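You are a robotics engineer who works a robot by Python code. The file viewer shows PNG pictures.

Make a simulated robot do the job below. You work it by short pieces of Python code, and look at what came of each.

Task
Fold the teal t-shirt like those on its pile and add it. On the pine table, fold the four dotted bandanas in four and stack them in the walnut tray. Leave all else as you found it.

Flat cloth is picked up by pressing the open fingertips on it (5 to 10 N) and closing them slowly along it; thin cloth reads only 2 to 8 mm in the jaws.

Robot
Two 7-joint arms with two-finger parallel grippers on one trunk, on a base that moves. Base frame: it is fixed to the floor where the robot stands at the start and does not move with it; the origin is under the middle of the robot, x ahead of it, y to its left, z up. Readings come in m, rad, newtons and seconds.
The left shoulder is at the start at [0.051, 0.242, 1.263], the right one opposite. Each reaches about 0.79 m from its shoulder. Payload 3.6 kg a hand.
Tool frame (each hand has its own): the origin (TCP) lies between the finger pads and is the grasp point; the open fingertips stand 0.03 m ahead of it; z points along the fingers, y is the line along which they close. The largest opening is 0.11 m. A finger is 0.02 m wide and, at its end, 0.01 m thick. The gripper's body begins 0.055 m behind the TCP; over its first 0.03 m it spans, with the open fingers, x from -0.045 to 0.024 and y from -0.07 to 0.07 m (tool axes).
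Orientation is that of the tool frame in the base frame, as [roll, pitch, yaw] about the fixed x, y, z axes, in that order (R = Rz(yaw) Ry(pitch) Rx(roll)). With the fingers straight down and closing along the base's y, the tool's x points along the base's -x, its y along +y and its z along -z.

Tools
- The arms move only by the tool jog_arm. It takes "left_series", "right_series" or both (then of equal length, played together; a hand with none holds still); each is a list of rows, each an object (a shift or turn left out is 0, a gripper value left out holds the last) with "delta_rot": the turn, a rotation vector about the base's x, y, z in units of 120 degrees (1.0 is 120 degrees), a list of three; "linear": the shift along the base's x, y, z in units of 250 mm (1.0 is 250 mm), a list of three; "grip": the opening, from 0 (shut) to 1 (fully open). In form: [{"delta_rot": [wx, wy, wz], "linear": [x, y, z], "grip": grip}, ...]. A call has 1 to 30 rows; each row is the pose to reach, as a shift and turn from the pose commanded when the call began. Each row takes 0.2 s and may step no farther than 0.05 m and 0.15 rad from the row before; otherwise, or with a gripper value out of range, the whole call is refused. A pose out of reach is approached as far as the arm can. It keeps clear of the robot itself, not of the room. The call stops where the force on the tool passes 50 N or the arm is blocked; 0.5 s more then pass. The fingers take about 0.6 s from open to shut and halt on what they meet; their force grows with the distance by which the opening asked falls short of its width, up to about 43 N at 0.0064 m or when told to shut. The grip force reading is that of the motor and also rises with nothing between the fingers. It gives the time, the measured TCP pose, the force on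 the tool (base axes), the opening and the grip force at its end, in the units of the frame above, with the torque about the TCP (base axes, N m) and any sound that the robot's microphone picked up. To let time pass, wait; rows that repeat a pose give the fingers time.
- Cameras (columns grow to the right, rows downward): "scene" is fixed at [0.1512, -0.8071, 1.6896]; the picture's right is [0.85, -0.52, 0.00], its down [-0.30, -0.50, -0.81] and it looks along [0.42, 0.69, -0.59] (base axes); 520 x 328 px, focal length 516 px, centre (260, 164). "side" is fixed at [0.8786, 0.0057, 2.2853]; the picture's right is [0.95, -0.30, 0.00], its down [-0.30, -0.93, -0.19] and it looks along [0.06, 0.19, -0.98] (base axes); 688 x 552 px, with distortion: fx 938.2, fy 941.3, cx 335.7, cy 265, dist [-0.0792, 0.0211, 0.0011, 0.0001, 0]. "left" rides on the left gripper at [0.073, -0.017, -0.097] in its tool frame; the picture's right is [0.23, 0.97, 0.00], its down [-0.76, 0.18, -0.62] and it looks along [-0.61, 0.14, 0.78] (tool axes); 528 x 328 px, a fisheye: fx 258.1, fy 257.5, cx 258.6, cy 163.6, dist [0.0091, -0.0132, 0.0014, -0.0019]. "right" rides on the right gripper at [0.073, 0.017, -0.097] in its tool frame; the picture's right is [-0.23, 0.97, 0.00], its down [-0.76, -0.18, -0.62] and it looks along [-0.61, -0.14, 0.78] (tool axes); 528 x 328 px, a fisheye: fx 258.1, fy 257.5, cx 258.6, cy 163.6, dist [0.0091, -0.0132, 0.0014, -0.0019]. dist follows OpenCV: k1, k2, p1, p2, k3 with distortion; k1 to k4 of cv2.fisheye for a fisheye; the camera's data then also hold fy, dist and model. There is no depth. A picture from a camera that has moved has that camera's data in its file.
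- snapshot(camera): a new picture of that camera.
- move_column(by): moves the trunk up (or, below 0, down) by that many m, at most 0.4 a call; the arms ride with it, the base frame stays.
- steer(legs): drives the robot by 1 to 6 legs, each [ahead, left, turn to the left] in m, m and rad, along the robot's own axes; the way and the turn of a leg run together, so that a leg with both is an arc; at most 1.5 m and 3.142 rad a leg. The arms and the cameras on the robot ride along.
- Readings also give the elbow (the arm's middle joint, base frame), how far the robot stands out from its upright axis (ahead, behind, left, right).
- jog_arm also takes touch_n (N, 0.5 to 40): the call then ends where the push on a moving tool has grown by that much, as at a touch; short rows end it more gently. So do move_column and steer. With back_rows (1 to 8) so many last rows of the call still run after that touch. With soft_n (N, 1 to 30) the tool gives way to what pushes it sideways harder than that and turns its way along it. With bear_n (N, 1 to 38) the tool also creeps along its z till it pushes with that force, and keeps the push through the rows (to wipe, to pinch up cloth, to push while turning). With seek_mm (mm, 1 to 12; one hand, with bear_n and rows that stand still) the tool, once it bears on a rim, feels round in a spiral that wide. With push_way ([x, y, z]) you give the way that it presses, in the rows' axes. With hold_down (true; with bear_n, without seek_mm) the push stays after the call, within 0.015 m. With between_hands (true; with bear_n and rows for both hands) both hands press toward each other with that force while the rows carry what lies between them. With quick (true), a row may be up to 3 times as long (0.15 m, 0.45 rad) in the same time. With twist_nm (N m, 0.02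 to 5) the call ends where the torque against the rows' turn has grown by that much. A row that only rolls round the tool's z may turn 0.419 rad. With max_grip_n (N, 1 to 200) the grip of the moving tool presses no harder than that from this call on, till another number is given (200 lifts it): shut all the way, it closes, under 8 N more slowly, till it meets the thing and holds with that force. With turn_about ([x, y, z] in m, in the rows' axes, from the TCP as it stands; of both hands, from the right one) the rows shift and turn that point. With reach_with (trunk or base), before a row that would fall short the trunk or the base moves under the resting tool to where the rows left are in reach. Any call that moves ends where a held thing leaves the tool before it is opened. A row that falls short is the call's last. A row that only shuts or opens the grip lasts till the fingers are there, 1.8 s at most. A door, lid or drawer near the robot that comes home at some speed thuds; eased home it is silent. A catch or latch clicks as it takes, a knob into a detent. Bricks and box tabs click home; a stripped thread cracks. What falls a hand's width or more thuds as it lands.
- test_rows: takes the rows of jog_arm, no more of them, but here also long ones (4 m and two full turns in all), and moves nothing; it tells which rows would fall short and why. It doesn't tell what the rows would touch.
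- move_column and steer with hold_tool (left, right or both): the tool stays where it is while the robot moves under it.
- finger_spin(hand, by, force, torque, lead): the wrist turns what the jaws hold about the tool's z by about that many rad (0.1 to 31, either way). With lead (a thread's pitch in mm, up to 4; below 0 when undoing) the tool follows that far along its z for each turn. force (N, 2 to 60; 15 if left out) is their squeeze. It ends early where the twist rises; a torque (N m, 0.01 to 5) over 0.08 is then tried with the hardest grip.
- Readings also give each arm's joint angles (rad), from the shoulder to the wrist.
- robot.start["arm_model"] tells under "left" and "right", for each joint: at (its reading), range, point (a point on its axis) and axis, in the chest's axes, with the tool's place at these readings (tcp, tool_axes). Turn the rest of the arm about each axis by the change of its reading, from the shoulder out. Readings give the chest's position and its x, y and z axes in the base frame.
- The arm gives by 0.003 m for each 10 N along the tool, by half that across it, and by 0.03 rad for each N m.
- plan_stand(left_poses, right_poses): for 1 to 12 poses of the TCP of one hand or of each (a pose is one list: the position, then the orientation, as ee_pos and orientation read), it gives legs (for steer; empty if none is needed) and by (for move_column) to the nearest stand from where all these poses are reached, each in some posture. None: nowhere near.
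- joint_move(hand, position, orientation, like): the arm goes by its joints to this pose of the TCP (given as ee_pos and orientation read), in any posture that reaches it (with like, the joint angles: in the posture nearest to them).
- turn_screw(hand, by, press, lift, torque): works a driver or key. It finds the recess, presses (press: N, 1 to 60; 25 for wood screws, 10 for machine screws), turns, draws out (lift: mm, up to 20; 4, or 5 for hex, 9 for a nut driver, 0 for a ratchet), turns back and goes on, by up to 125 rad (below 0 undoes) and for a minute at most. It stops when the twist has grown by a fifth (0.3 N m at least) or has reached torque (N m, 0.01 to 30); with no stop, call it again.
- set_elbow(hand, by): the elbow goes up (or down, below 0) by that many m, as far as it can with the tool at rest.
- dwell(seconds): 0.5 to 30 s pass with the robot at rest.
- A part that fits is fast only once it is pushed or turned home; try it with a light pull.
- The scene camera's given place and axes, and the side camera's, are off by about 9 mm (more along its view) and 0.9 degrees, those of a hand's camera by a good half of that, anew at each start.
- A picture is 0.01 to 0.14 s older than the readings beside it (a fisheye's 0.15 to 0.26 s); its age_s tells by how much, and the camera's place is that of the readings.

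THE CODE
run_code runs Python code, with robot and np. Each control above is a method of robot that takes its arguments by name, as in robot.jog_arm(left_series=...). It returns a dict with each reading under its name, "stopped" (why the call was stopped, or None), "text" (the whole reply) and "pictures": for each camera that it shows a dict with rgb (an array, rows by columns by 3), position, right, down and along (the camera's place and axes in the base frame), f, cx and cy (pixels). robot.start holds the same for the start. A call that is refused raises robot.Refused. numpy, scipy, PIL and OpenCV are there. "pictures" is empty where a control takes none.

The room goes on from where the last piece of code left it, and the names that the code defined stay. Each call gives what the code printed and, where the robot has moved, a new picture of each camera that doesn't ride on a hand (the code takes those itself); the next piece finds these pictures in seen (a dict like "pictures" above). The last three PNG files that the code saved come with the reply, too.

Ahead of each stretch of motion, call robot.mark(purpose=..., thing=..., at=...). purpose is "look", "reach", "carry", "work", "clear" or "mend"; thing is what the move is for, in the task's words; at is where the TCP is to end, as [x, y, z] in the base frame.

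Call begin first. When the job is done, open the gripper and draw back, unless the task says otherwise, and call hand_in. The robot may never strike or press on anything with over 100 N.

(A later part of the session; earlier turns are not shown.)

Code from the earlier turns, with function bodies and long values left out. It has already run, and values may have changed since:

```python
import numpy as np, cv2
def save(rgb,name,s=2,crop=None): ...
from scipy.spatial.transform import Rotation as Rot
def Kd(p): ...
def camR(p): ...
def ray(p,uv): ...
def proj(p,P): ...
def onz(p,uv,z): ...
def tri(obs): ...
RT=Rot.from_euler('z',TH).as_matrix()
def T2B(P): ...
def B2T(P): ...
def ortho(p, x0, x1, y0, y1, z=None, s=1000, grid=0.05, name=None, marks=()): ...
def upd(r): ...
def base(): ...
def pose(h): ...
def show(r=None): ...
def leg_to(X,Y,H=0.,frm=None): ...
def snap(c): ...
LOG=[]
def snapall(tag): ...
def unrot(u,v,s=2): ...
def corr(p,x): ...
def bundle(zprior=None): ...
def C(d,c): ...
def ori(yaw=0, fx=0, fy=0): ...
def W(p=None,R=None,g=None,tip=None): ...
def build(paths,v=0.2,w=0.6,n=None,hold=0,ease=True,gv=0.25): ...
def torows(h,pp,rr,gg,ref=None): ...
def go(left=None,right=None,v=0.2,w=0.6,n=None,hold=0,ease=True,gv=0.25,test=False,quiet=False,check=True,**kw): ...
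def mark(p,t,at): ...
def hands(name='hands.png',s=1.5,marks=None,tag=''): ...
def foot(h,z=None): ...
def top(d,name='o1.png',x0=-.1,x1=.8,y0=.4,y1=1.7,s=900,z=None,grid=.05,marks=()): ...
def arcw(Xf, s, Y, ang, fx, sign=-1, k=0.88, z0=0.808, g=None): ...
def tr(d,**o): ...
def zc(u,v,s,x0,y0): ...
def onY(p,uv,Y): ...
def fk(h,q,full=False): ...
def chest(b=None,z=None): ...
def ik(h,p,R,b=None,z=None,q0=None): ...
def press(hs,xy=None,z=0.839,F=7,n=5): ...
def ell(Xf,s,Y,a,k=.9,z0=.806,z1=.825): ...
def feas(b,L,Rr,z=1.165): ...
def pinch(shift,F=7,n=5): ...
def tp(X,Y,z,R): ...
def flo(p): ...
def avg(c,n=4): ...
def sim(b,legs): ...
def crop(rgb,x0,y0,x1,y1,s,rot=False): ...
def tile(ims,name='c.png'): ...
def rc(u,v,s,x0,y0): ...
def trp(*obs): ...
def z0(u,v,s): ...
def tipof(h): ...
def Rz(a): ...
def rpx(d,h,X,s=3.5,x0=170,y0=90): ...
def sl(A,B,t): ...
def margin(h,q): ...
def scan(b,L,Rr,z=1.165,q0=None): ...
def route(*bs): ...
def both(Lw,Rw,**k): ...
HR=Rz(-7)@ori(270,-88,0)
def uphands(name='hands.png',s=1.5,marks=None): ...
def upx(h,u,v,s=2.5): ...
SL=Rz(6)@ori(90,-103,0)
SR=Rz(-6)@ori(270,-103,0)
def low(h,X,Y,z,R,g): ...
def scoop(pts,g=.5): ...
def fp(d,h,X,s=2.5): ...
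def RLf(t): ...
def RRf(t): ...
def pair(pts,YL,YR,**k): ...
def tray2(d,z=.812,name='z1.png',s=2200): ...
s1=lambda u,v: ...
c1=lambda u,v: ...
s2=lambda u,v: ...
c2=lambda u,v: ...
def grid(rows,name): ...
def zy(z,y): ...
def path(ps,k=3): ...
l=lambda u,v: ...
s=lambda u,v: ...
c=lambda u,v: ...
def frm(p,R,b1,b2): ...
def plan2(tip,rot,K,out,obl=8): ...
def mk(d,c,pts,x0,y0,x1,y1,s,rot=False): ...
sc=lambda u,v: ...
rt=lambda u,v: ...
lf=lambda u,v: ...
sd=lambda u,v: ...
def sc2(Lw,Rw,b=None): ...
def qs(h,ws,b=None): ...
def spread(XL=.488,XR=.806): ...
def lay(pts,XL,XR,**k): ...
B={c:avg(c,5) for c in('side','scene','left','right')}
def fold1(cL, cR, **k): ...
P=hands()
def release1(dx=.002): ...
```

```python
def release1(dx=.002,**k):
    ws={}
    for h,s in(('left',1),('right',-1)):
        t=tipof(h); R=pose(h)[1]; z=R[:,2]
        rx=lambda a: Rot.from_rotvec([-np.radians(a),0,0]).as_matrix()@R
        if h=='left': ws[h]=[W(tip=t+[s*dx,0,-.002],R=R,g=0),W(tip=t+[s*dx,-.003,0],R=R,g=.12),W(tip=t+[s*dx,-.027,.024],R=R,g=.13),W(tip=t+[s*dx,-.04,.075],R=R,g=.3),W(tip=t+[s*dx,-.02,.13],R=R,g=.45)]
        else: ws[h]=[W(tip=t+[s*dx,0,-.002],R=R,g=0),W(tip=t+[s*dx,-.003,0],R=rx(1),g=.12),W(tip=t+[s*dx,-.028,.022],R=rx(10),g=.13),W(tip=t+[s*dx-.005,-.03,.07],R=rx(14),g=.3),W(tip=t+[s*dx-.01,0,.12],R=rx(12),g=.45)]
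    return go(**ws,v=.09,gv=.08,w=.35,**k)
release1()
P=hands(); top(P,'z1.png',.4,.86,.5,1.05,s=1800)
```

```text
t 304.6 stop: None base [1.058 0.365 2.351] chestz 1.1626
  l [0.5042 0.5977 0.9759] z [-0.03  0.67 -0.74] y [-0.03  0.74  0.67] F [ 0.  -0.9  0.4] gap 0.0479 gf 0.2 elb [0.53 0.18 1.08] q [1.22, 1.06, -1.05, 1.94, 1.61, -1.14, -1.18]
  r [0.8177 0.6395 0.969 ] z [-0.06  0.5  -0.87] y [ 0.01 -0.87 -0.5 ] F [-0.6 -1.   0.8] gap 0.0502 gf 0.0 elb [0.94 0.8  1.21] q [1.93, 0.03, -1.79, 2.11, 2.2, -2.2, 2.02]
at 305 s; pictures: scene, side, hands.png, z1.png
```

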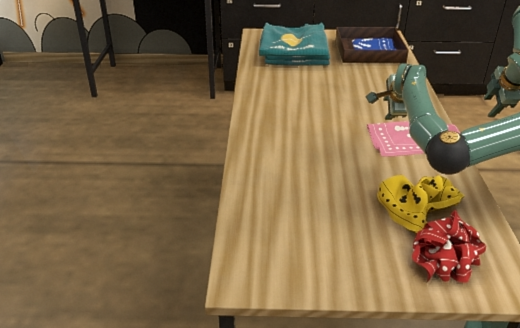

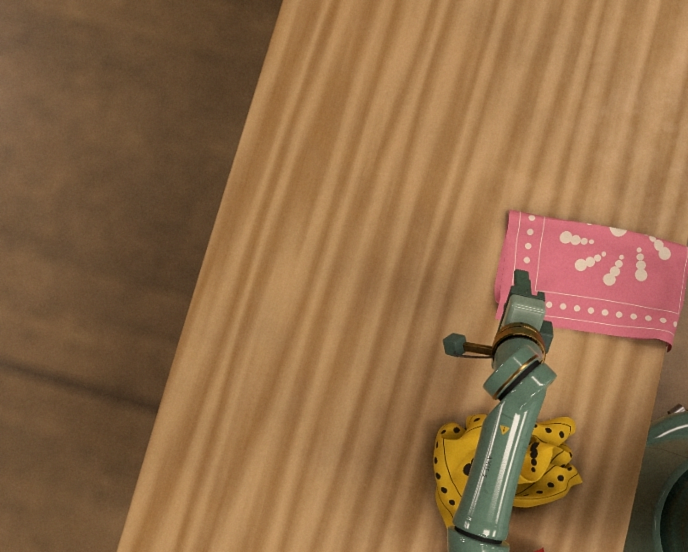

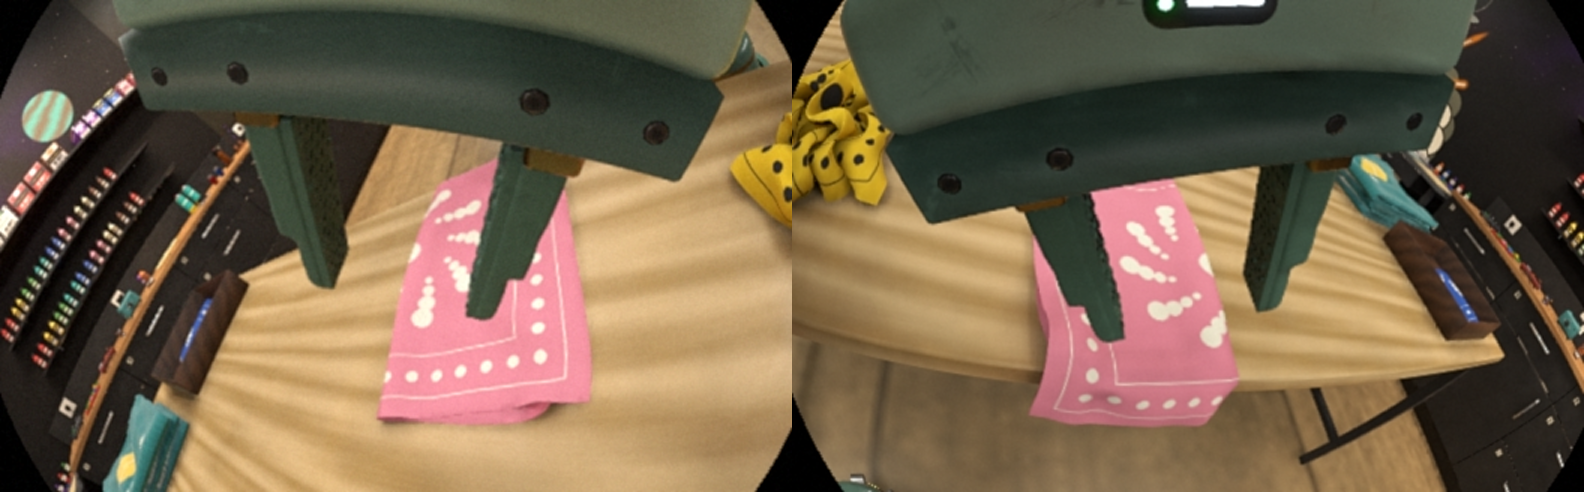

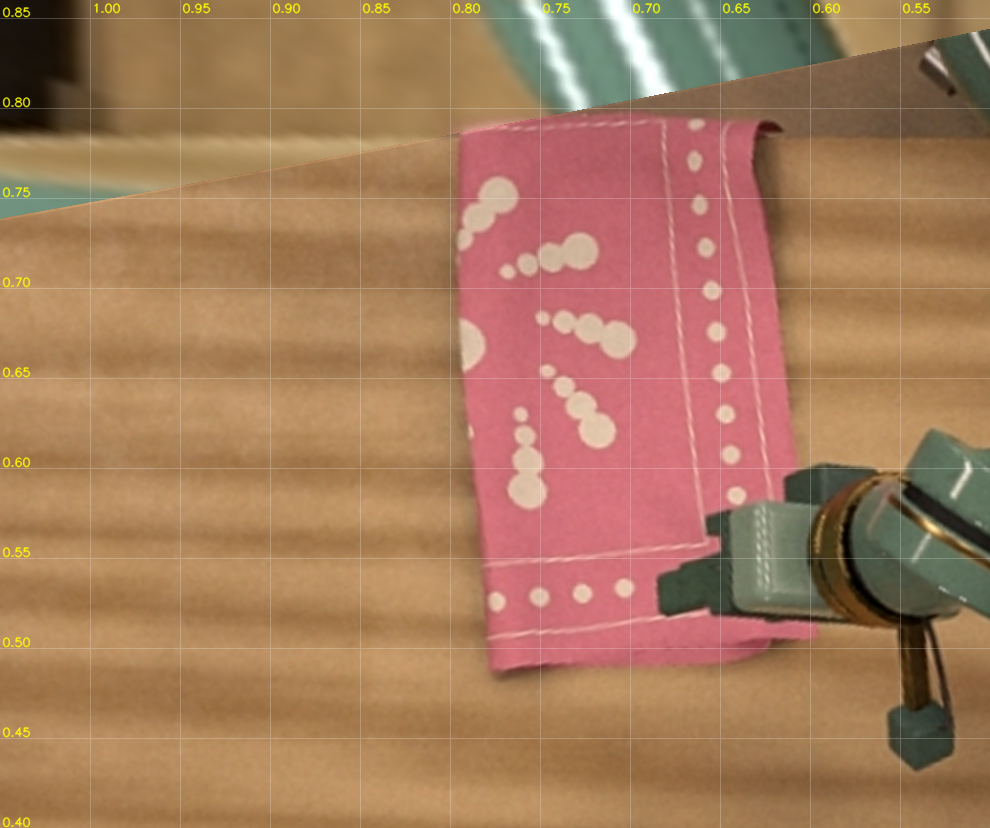

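```python
mark('reach','pink dotted bandana, hanging end',[.85,.71,.78])
upd(robot.steer(legs=route((1.39,.71,180)))); show()
YL,YR=.645,.779
a,b=pose('left')[1],pose('right')[1]
Lw=[W(tip=[.86,.59,.88],R=sl(a,SL,.6),g=.5),low('left',.855,YL,.75,SL,.55)]
Rw=[W(tip=[.92,.79,.87],R=sl(b,SR,.6),g=.5),low('right',.855,YR,.75,SR,.55)]
sc2(Lw,Rw); both(Lw,Rw,test=True)
print([ (i,[np.round(LOG[i]['r'][h+'_joint angles'],2).tolist() for h in('left','right')]) for i in(43,44)])
```

```text
leg dist 0.45 edge dist 0.28
t 308.0 stop: None base [1.387 0.712 3.144] chestz 1.1627
  l [0.8353 0.4773 0.9757] z [-0.5   0.45 -0.74] y [-0.55  0.5   0.67] F [ 0.8 -0.5  0.2] gap 0.0479 gf 0.1 elb [1.15 0.21 1.08] q [1.22, 1.06, -1.05, 1.94, 1.61, -1.14, -1.18]
  r [1.0249 0.7302 0.9692] z [-0.39  0.31 -0.87] y [ 0.63 -0.6  -0.5 ] F [ 0.6 -0.6  0.4] gap 0.0502 gf 0.1 elb [1.   0.93 1.21] q [1.93, 0.03, -1.79, 2.11, 2.2, -2.2, 2.02]
[0.    0.315 1.184 0.315 0.    0.01  1.19  0.264] [0.209, 0.133]
13 rows: right hand would fall short: row 10, 11, 12, 13 (row 10: joint 3, 6 at its end (1 is at the shoulder); short by 0.019 m and 0.105 rad; another posture of the arm reaches the last pose; with reach_with the robot looks for a place from which the rows are in reach)
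[(43, [[0.83, 0.31, -1.65, 1.56, -0.28, -1.88, 0.9], [1.17, 0.22, -2.12, 1.57, 0.29, -2.22, 1.39]]), (44, [[0.57, 0.08, -1.14, 1.03, -1.19, -1.41, 0.96], [1.1, 0.03, -2.23, 1.04, 0.14, -2.11, 1.54]])]
at 308 s; pictures: scene, side
```

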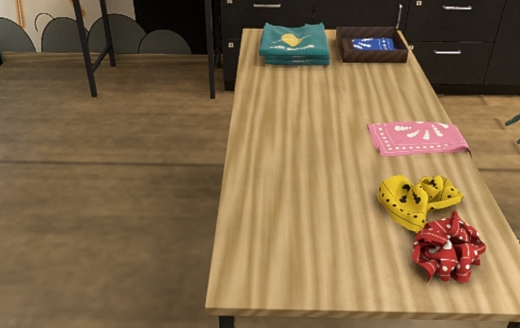

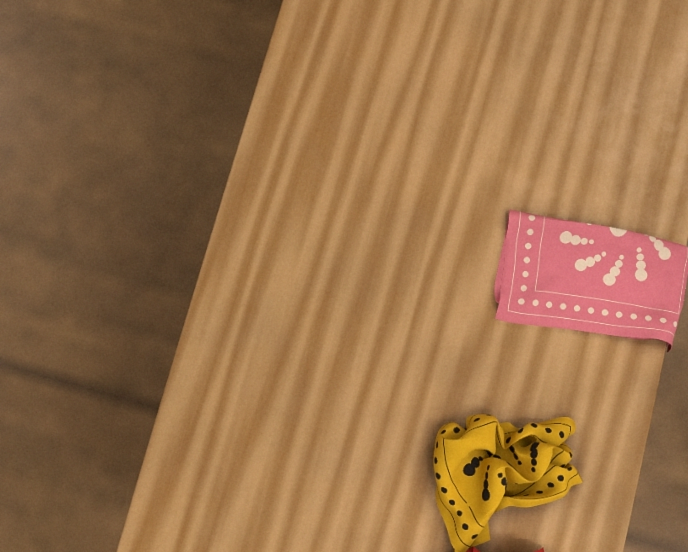

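```python
a,b=pose('left')[1],pose('right')[1]
def tst(**k):
    import io,contextlib
    with contextlib.redirect_stdout(io.StringIO()): t=go(test=True,**k)
    return t[:170]
for nm,Rw in [('A',[W(tip=[.88,.79,.90],R=sl(b,HR,.8),g=.5),W(tip=[.85,YR,.81],R=HR),low('right',.855,YR,.75,SR,.55)]),
              ('B',[W(tip=[.88,.78,.95],R=RRf(60),g=.5),W(tip=[.85,YR,.83],R=HR),low('right',.855,YR,.75,SR,.55)]),
              ('C',[W(tip=[.87,.78,.92],R=sl(b,HR,.6),g=.5),W(tip=[.84,YR,.80],R=HR)]),
              ('D',[W(tip=[.88,.80,.88],R=RRf(45),g=.5),W(tip=[.86,YR,.80],R=RRf(80)),low('right',.855,YR,.75,SR,.55)]),
              ('E',[W(tip=[.88,.78,.95],R=Rz(-25)@RRf(70),g=.5),W(tip=[.86,YR,.83],R=HR),low('right',.855,YR,.75,SR,.55)])]:
    print(nm,tst(right=Rw)); qs('right',Rw)
```

```text
A every row is in reach
right [ 1.8  -0.03 -2.41  2.01  1.4  -2.51  2.08] 0.0 0.16
right [ 1.46 -0.07 -2.56  1.57  0.95 -2.41  1.92] 0.0 0.01
right [ 1.17 -0.09 -2.56  1.19  0.76 -2.57  2.  ] 0.0 0.01
B every row is in reach
right [ 1.83  0.29 -2.03  2.2   1.23 -2.16  1.33] 0.0 0.31
right [ 1.4   0.08 -2.35  1.64  0.74 -2.43  1.71] 0.0 0.21
right [ 1.13 -0.03 -2.44  1.19  0.57 -2.51  1.88] 0.0 0.12
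C every row is in reach
right [ 1.8   0.09 -2.15  2.    1.44 -2.36  1.8 ] 0.0 0.42
right [ 1.43 -0.07 -2.56  1.5   0.87 -2.33  1.86] 0.0 0.01
D every row is in reach
right [ 1.66  0.43 -1.94  2.11  1.14 -1.88  1.  ] 0.0 0.4
right [ 1.28  0.18 -2.2   1.67  0.52 -2.22  1.43] 0.0 0.37
right [ 1.04  0.05 -2.26  1.19  0.27 -2.39  1.67] 0.0 0.3
E every row is in reach
right [ 1.95 -0.12 -2.21  1.88  1.9  -2.49  2.02] 0.0 0.28
right [ 1.52 -0.08 -2.56  1.67  1.07 -2.52  2.01] 0.0 0.01
right [ 1.17 -0.09 -2.56  1.19  0.76 -2.57  2.  ] 0.0 0.01
at 308 s; pictures: scene, side
```

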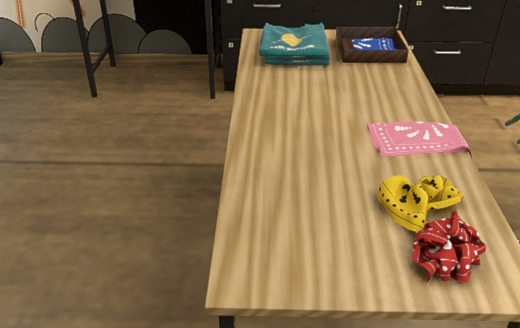

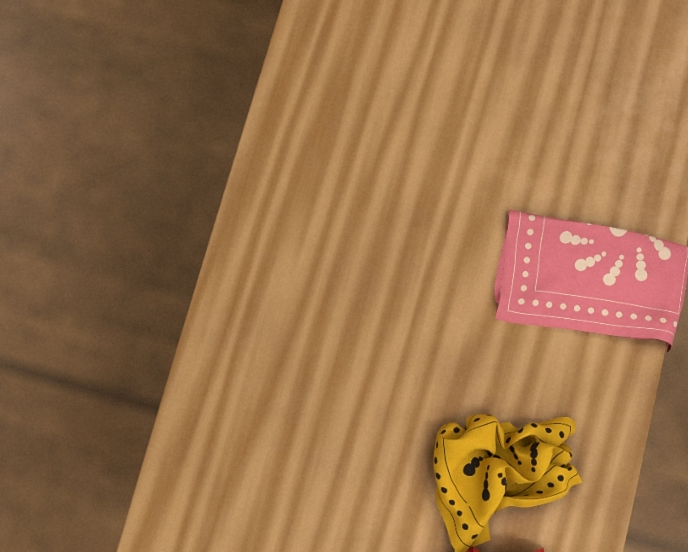

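```python
Lw=[W(tip=[.86,.56,.89],R=RLf(45),g=.55),W(tip=[.865,.63,.82],R=RLf(80),g=.68),low('left',.85,YL,.745,SL,.75)]
Rw=[W(tip=[.89,.80,.89],R=RRf(45),g=.55),W(tip=[.865,YR+.005,.82],R=RRf(80),g=.68),low('right',.85,YR,.745,SR,.75)]
sc2(Lw,Rw); both(Lw,Rw,v=.2,w=.7)
P=uphands(s=2.5)
```

```text
[0.    0.337 1.207 0.311 0.    0.285 1.213 0.302] [0.242, 0.154, 0.132]
Traceback (most recent call last):
  File "code132", line 3, in <module>
    sc2(Lw,Rw); both(Lw,Rw,v=.2,w=.7)
                ~~~~^^^^^^^^^^^^^^^^^
  File "code77", line 2, in both
    def both(Lw,Rw,**k): return go(left=Lw,right=Rw,**k)
                                ~~^^^^^^^^^^^^^^^^^^^^^^
  File "code11", line 56, in go
    if 'short' in tx and 'no row' not in tx.lower(): raise RuntimeError('%d rows: '%N+tx)
                                                     ^^^^^^^^^^^^^^^^^^^^^^^^^^^^^^^^^^^^
RuntimeError: 15 rows: left hand would fall short: row 14, 15 (row 14: the arm would meet the other arm; short by 0.01 m and 0.087 rad; another posture of the arm reaches the last pose; with reach_with the robot looks for a place from which the rows are in reach)
at 308 s; pictures: scene, side
```

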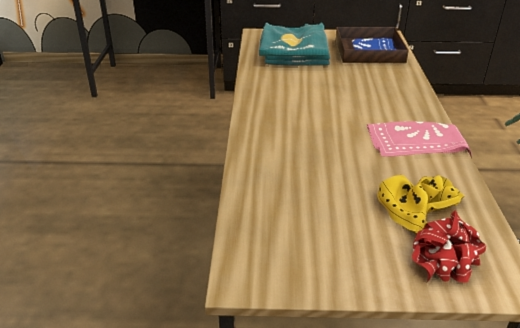

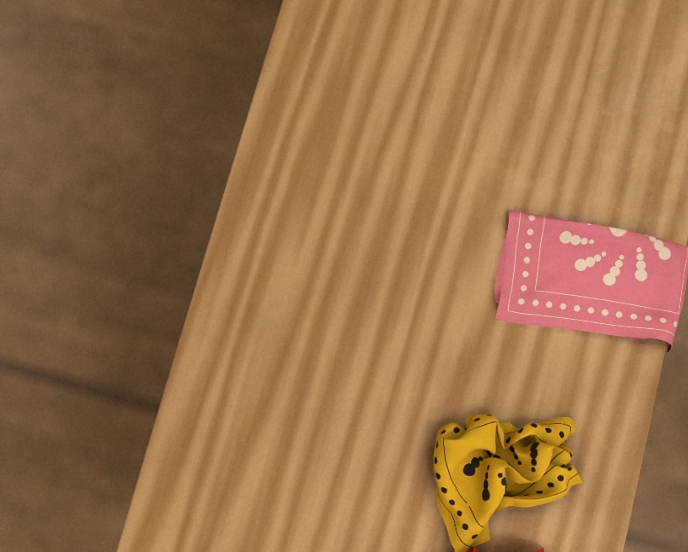

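```python
SL0,SR0=SL.copy(),SR.copy()
SL,SR=Rz(4)@SL0,Rz(-4)@SR0; YL,YR=.643,.781
Lw=[W(tip=[.86,.56,.89],R=RLf(45),g=.55),W(tip=[.865,.63,.82],R=Rz(3)@RLf(80),g=.68),low('left',.85,YL,.745,SL,.75)]
Rw=[W(tip=[.89,.80,.89],R=RRf(45),g=.55),W(tip=[.865,YR+.005,.82],R=Rz(-3)@RRf(80),g=.68),low('right',.85,YR,.745,SR,.75)]
both(Lw,Rw,v=.2,w=.7)
P=uphands(s=2.5)
```

```text
Traceback (most recent call last):
  File "code133", line 5, in <module>
    both(Lw,Rw,v=.2,w=.7)
    ~~~~^^^^^^^^^^^^^^^^^
  File "code77", line 2, in both
    def both(Lw,Rw,**k): return go(left=Lw,right=Rw,**k)
                                ~~^^^^^^^^^^^^^^^^^^^^^^
  File "code11", line 56, in go
    if 'short' in tx and 'no row' not in tx.lower(): raise RuntimeError('%d rows: '%N+tx)
                                                     ^^^^^^^^^^^^^^^^^^^^^^^^^^^^^^^^^^^^
RuntimeError: 15 rows: left hand would fall short: row 12, 13, 14, 15 (row 12: the arm would meet the other arm; short by 0.013 m and 0.087 rad; another posture of the arm reaches the last pose; with reach_with the robot looks for a place from which the rows are in reach)
at 308 s; pictures: scene, side
```

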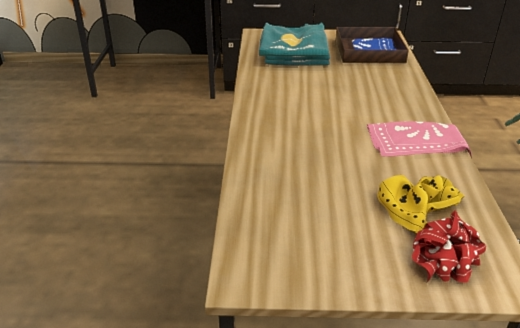

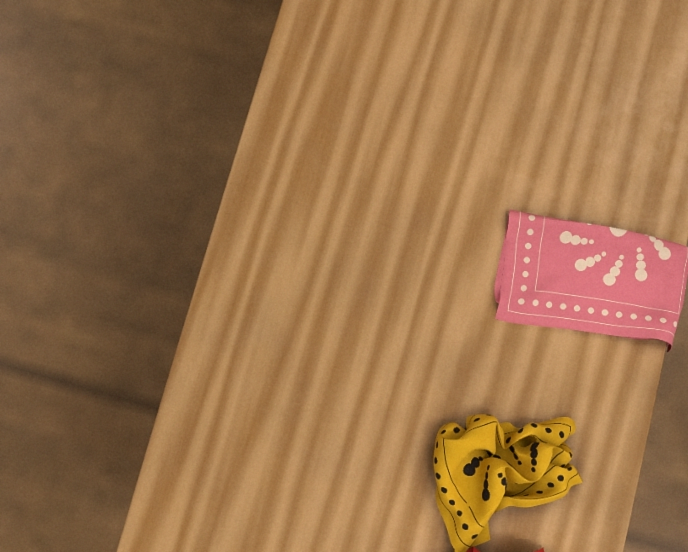

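```python
for d in(0,-3,-6,-10):
    SL,SR=Rz(d)@SL0,Rz(-d)@SR0; YL,YR=.645,.779
    Lw=[W(tip=[.86,.56,.89],R=RLf(45),g=.55),W(tip=[.865,.63,.82],R=Rz(d)@RLf(80),g=.68),low('left',.85,YL,.745,SL,.75)]
    Rw=[W(tip=[.89,.80,.89],R=RRf(45),g=.55),W(tip=[.865,YR+.005,.82],R=Rz(-d)@RRf(80),g=.68),low('right',.85,YR,.745,SR,.75)]
    l2,r2=scoop([(.78,.742),(.80,.76),(.82,.80)],g=.75)
    print(d,tst(left=Lw+l2,right=Rw+r2)); sc2(Lw+l2,Rw+r2)
```

```text
0 left hand would fall short: row 17, 21 (row 17: the arm would meet the other arm; short by 0.01 m and 0.105 rad; another posture of the arm reaches the last pose; with re
[0.    0.337 0.91  0.311 0.    0.166 0.92  0.302] [0.242, 0.154, 0.132, 0.132, 0.132, 0.132]
-3 every row is in reach
[0.    0.337 0.951 0.312 0.    0.166 0.961 0.302] [0.242, 0.154, 0.133, 0.133, 0.133, 0.133]
-6 every row is in reach
[0.    0.337 0.986 0.314 0.    0.165 0.995 0.302] [0.242, 0.154, 0.134, 0.134, 0.134, 0.134]
-10 every row is in reach
[0.    0.337 1.023 0.319 0.    0.163 1.032 0.302] [0.242, 0.154, 0.135, 0.135, 0.135, 0.135]
at 308 s; pictures: scene, side
```

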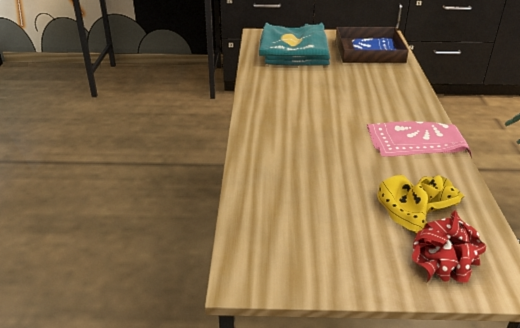

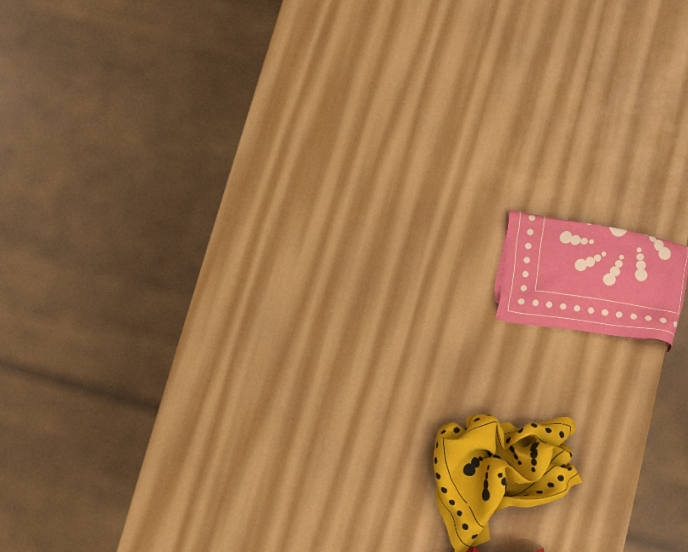

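```python
def RLf(t): return ori(90,-t,0)
def RRf(t): return ori(270,-t,0)
SL,SR=RLf(103),RRf(103); YL,YR=.645,.779
Lw=[W(tip=[.86,.56,.89],R=RLf(45),g=.55),W(tip=[.865,.63,.82],R=RLf(80),g=.68),low('left',.85,YL,.745,SL,.75)]
Rw=[W(tip=[.89,.80,.89],R=RRf(45),g=.55),W(tip=[.865,YR+.005,.82],R=RRf(80),g=.68),low('right',.85,YR,.745,SR,.75)]
both(Lw,Rw,v=.2,w=.7)
P=uphands(s=2.5)
```

```text
t 311.3 stop: None base [1.387 0.712 3.144] chestz 1.1631
  l [0.8892 0.6451 0.7788] z [-0.97 -0.    0.23] y [0.23 0.   0.97] F [ 1.1 -0.1  0.1] gap 0.0828 gf 0.0 elb [1.15 0.42 0.9 ] q [0.73, 0.26, -1.66, 1.28, -0.71, -1.79, 1.1]
  r [0.8891 0.7794 0.7789] z [-0.97  0.    0.22] y [-0.22 -0.   -0.97] F [-0.2 -1.1  0.2] gap 0.0822 gf 0.0 elb [1.09 0.99 0.94] q [0.99, 0.2, -2.1, 1.31, -0.13, -2.17, 1.44]
at 311 s; pictures: scene, side, hands.png
```

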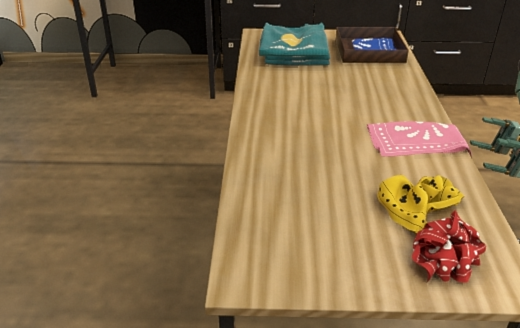

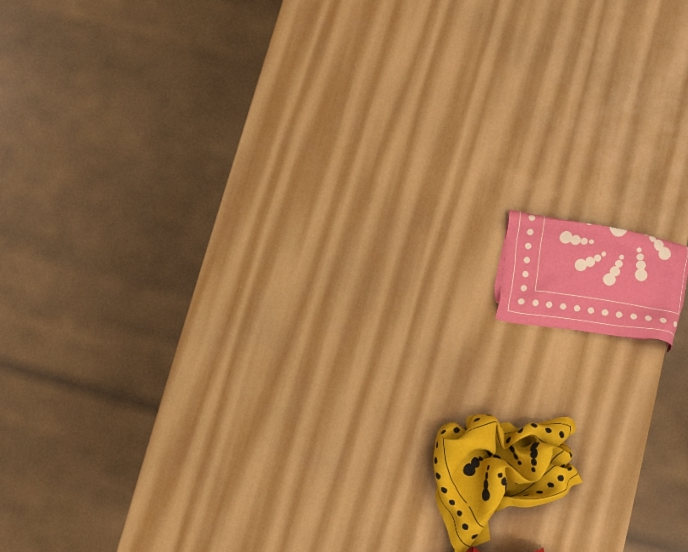

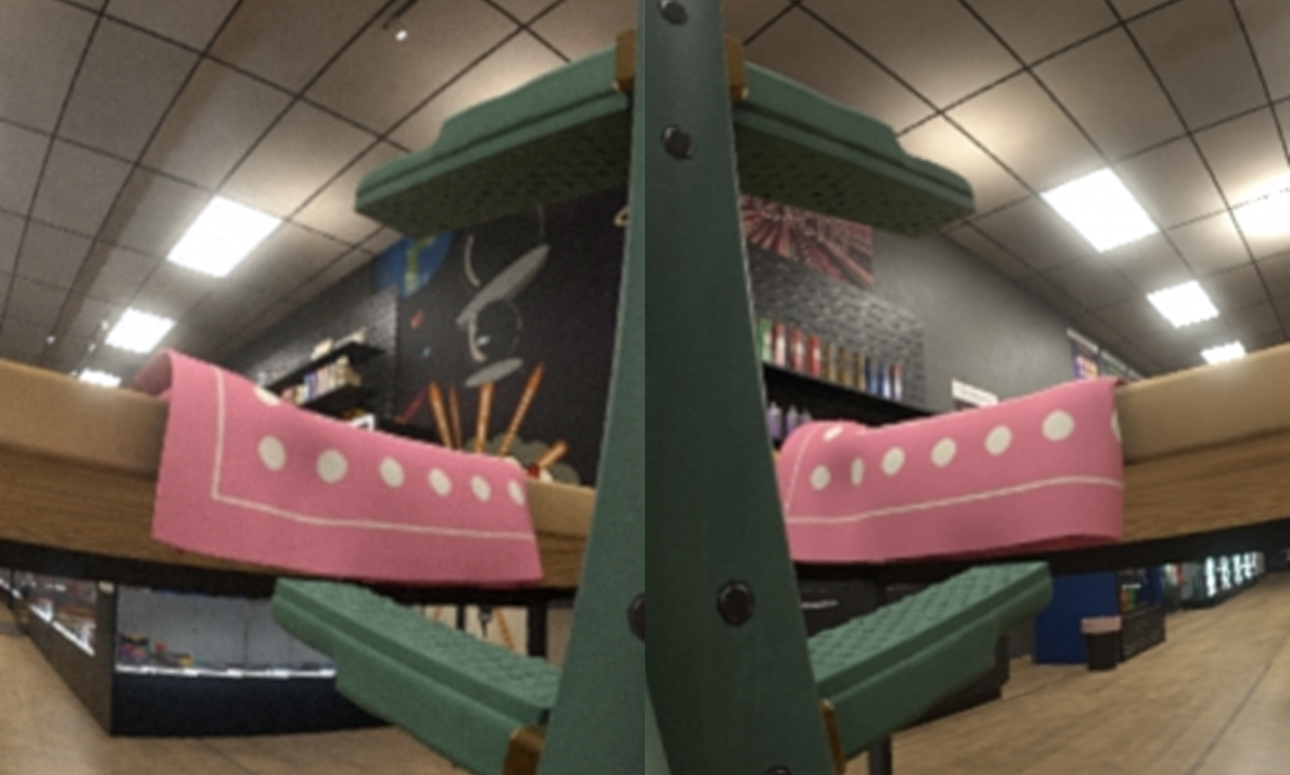

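```python
Lx=lambda u,v: upx('left',u,v); Rx=lambda u,v: upx('right',u,v)
for a,b in[((272,453),(820,477)),((331,466),(857,470)),((391,472),(892,461)),((438,482),(944,452)),((481,489),(998,440)),((516,492),(1058,425)),((216,497),(787,521)),((541,577),(1123,540))]:
    tr(P,left=Lx(*a),right=Rx(*b))
def onX(p,uv,X):
    v=RT.T@ray(p,uv)[0]; o=B2T(p['position']); return o+v*(X-o[0])/v[0]
for X in(.785,.795,.805): print(onX(C(P,'left'),Lx(152,538),X).round(3),onX(C(P,'left'),Lx(300,572),X).round(3),onX(C(P,'right'),Rx(1123,540),X).round(3),onX(C(P,'right'),Rx(1000,549),X).round(3))
tile([crop(P['scene']['rgb'],440,110,520,190,8),crop(P['side']['rgb'],640,300,688,370,9)],'z1.png')
```

```text
[0.795 0.659 0.787] [array([0.6, 0.1]), array([ 0.4, -0.1])]
[0.796 0.682 0.787] [array([0.8, 0.1]), array([ 0.6, -0.1])]
[0.8   0.704 0.787] [array([0.2, 0. ]), array([ 0.1, -0. ])]
[0.799 0.727 0.787] [array([0.1, 0. ]), array([ 0.1, -0. ])]
[0.8   0.75  0.788] [array([0., 0.]), array([ 0., -0.])]
[0.799 0.772 0.789] [array([-0.3, -0.1]), array([-0.4,  0.1])]
[0.797 0.641 0.77 ] [array([0.4, 0.1]), array([ 0.3, -0. ])]
[0.798 0.789 0.752] [array([-2.1, -0.1]), array([-3. ,  0.4])]
[0.785 0.626 0.756] [0.785 0.678 0.751] [0.785 0.785 0.75 ] [0.785 0.739 0.752]
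[0.795 0.623 0.755] [0.795 0.672 0.75 ] [0.795 0.789 0.75 ] [0.795 0.745 0.751]
[0.805 0.62  0.754] [0.805 0.667 0.75 ] [0.805 0.792 0.749] [0.805 0.75  0.751]
at 311 s; pictures: z1.png
```

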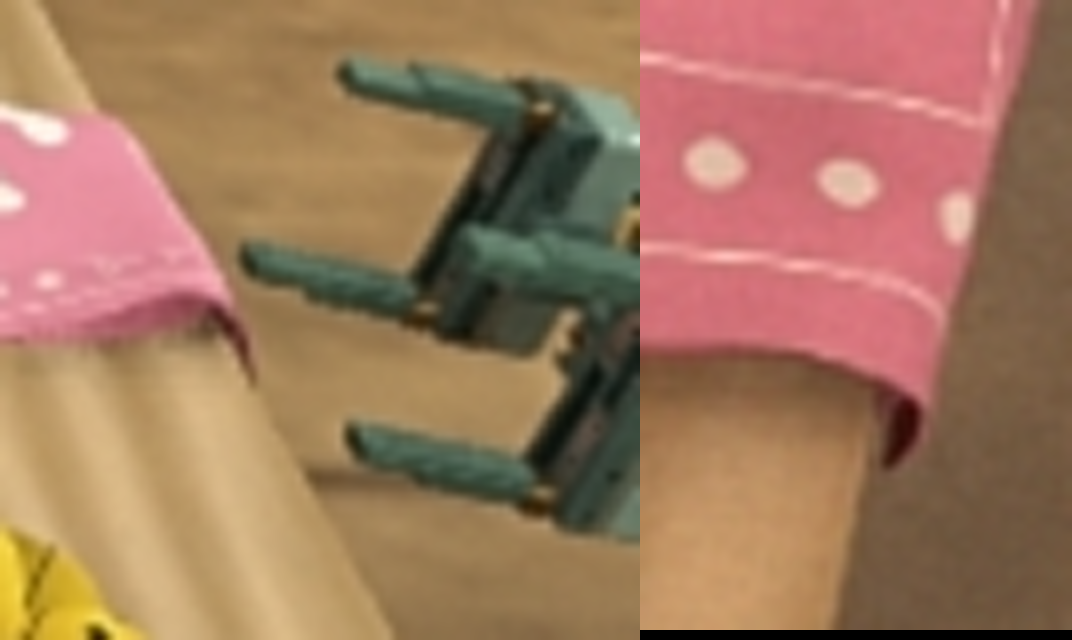

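```python
YL,YR=.642,.776
def scoop2(pts): return [low('left',X,YL,z,SL,g) for X,z,g in pts],[low('right',X,YR,z,SR,g) for X,z,g in pts]
both(*scoop2([(.80,.743,.78),(.774,.744,.78)]),v=.08,quiet=True)
Pa=uphands('z1.png',s=2.5)
both(*scoop2([(.775,.753,.76),(.792,.763,.7),(.808,.779,.6),(.816,.799,.5)]),v=.045)
P=uphands(s=2.5)
```

```text
t 315.0 stop: None base [1.387 0.712 3.144] chestz 1.1628
  l [0.8519 0.6421 0.8195] z [-0.98 -0.    0.22] y [ 0.22 -0.    0.98] F [ 1.5 -0.3  0.6] gap 0.0548 gf 0.1 elb [1.12 0.4  0.92] q [0.84, 0.3, -1.66, 1.38, -0.63, -1.73, 1.02]
  r [0.8517 0.7759 0.8195] z [-0.97 -0.    0.22] y [-0.22  0.   -0.97] F [ 0.1 -1.   0. ] gap 0.0548 gf 0.0 elb [1.06 1.   0.97] q [1.11, 0.22, -2.08, 1.39, -0.11, -2.1, 1.35]
at 315 s; pictures: scene, side, z1.png, hands.png
```

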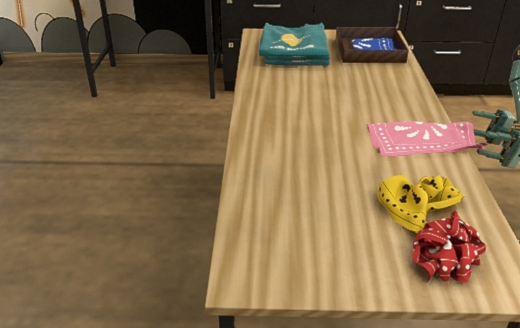

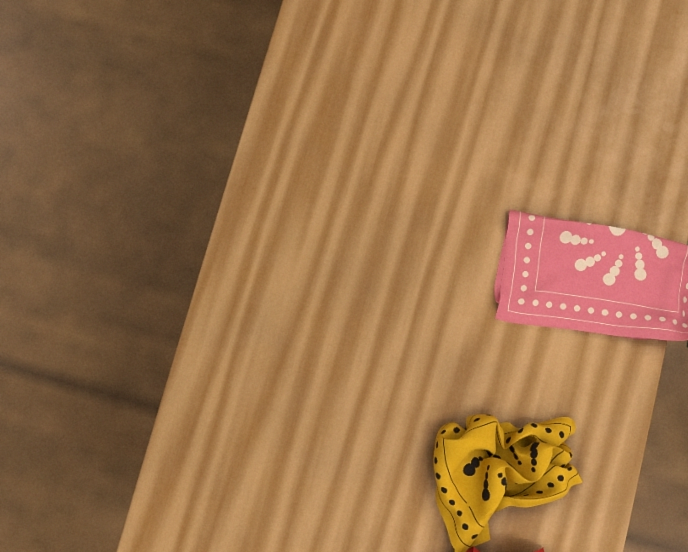

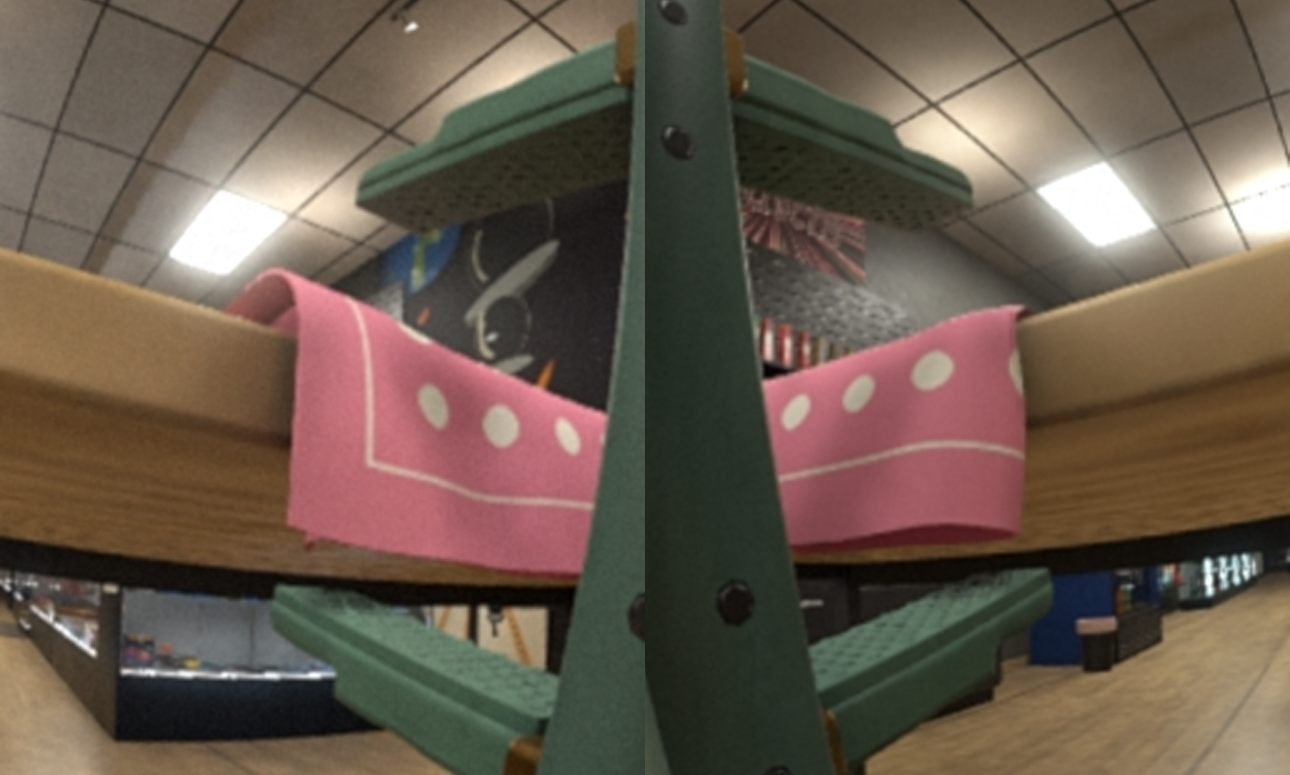

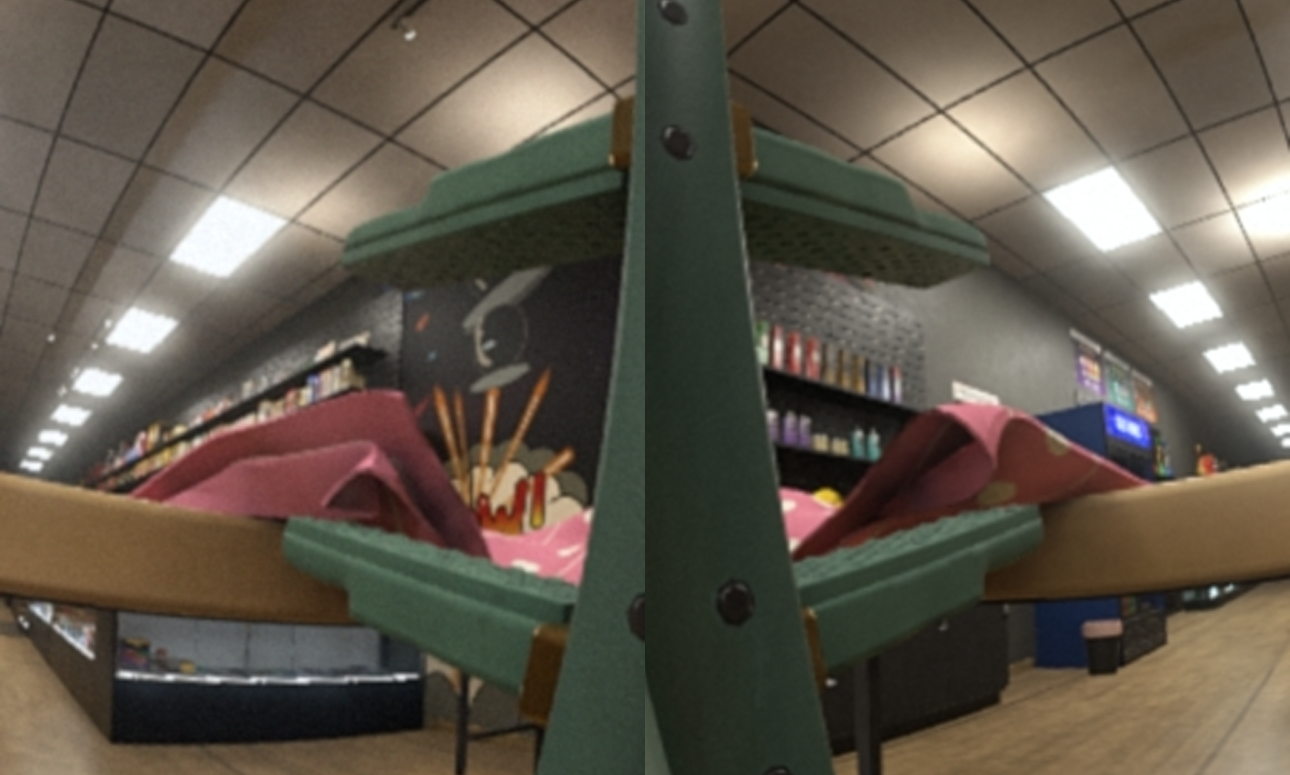

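```python
B={c:avg(c,6) for c in('side','scene','left','right')}
def up(h,rgb,s=2.5):
    im=cv2.resize(rgb[::-1,::-1].copy(),None,fx=s,fy=s,interpolation=cv2.INTER_CUBIC)[int(70*s):,int(110*s):int(420*s)]
    return np.ascontiguousarray(np.rot90(im,-1 if h=='left' else 1))
l=up('left',B['left']['rgb'],7.5); r_=up('right',B['right']['rgb'],7.5)
tile([l[1080:1830,700:1700],r_[1080:1830,400:1400]],'z1.png')
tile([crop(B['scene']['rgb'],440,105,520,175,11),crop(B['side']['rgb'],640,290,688,360,11)],'z2.png')
```

```text
at 315 s; pictures: z1.png, z2.png
```

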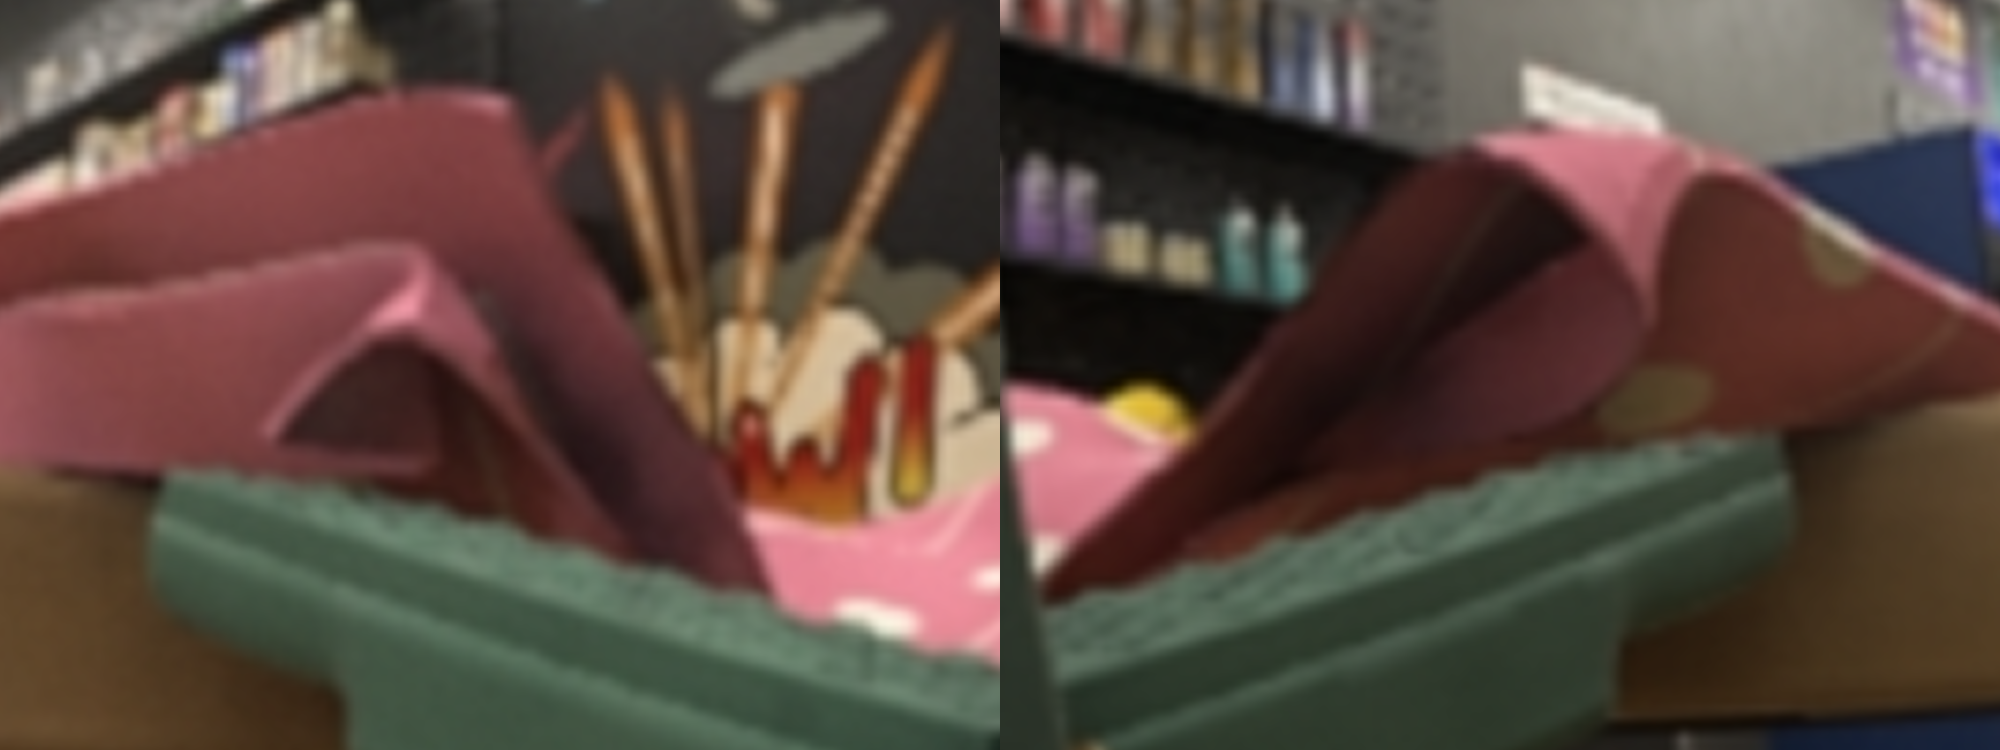

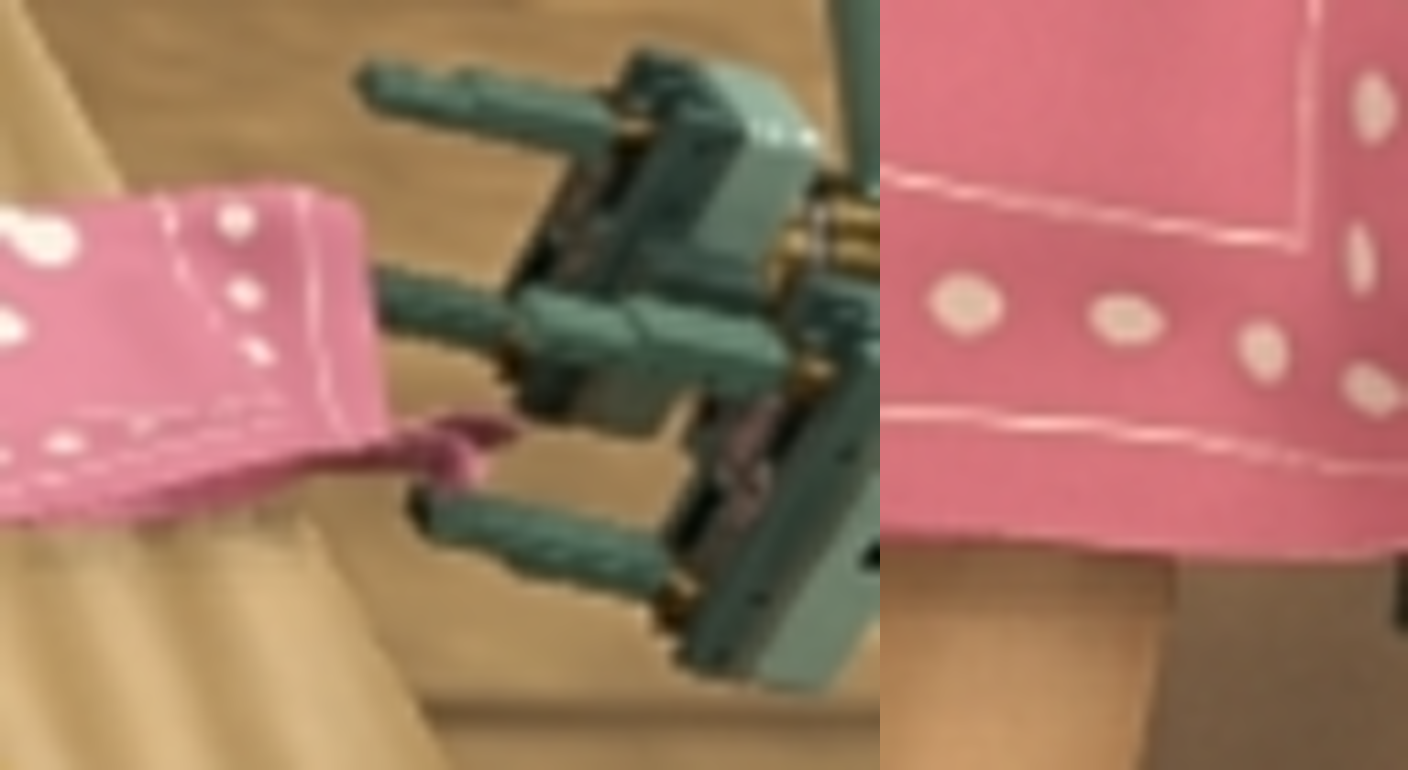

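```python
both(*scoop2([(.819,.802,0)]),n=5,ease=False,hold=2)
Pa=uphands('z1.png',s=2.5)
mark('carry','pink dotted bandana',[.75,.71,1.25])
pair([(.812,.83,98),(.775,.93,80),(.74,1.07,60),(.74,1.235,50)],YL,YR,v=.2)
P=hands()
```

```text
t 316.4 stop: None base [1.387 0.712 3.144] chestz 1.1627
  l [0.8481 0.6417 0.7944] z [-0.97 -0.    0.22] y [ 0.22 -0.    0.97] F [ 1.3 -0.2  0.5] gap 0.003 gf 6.1 elb [1.12 0.42 0.91] q [0.82, 0.25, -1.66, 1.25, -0.67, -1.71, 1.09]
  r [0.8483 0.7757 0.7957] z [-0.97 -0.    0.22] y [-0.22 -0.01 -0.97] F [-0.3 -1.   0.2] gap 0.003 gf 5.8 elb [1.07 0.98 0.96] q [1.08, 0.18, -2.11, 1.26, -0.11, -2.07, 1.42]
t 319.6 stop: None base [1.387 0.712 3.144] chestz 1.1624
  l [0.7629 0.6422 1.2547] z [-0.77  0.   -0.64] y [-0.64  0.    0.77] F [ 1.2 -0.6 -0.3] gap 0.003 gf 6.2 elb [1.   0.44 1.19] q [1.77, 0.15, -0.84, 1.46, 1.5, -2.33, 0.13]
  r [0.7623 0.7753 1.2535] z [-0.77  0.   -0.64] y [ 0.64  0.   -0.77] F [ 0.6 -1.   0.3] gap 0.003 gf 5.9 elb [1.03 1.02 1.29] q [2.18, 0.33, -1.49, 1.47, 1.72, -1.78, 0.13]
at 321 s; pictures: scene, side, z1.png, hands.png
```

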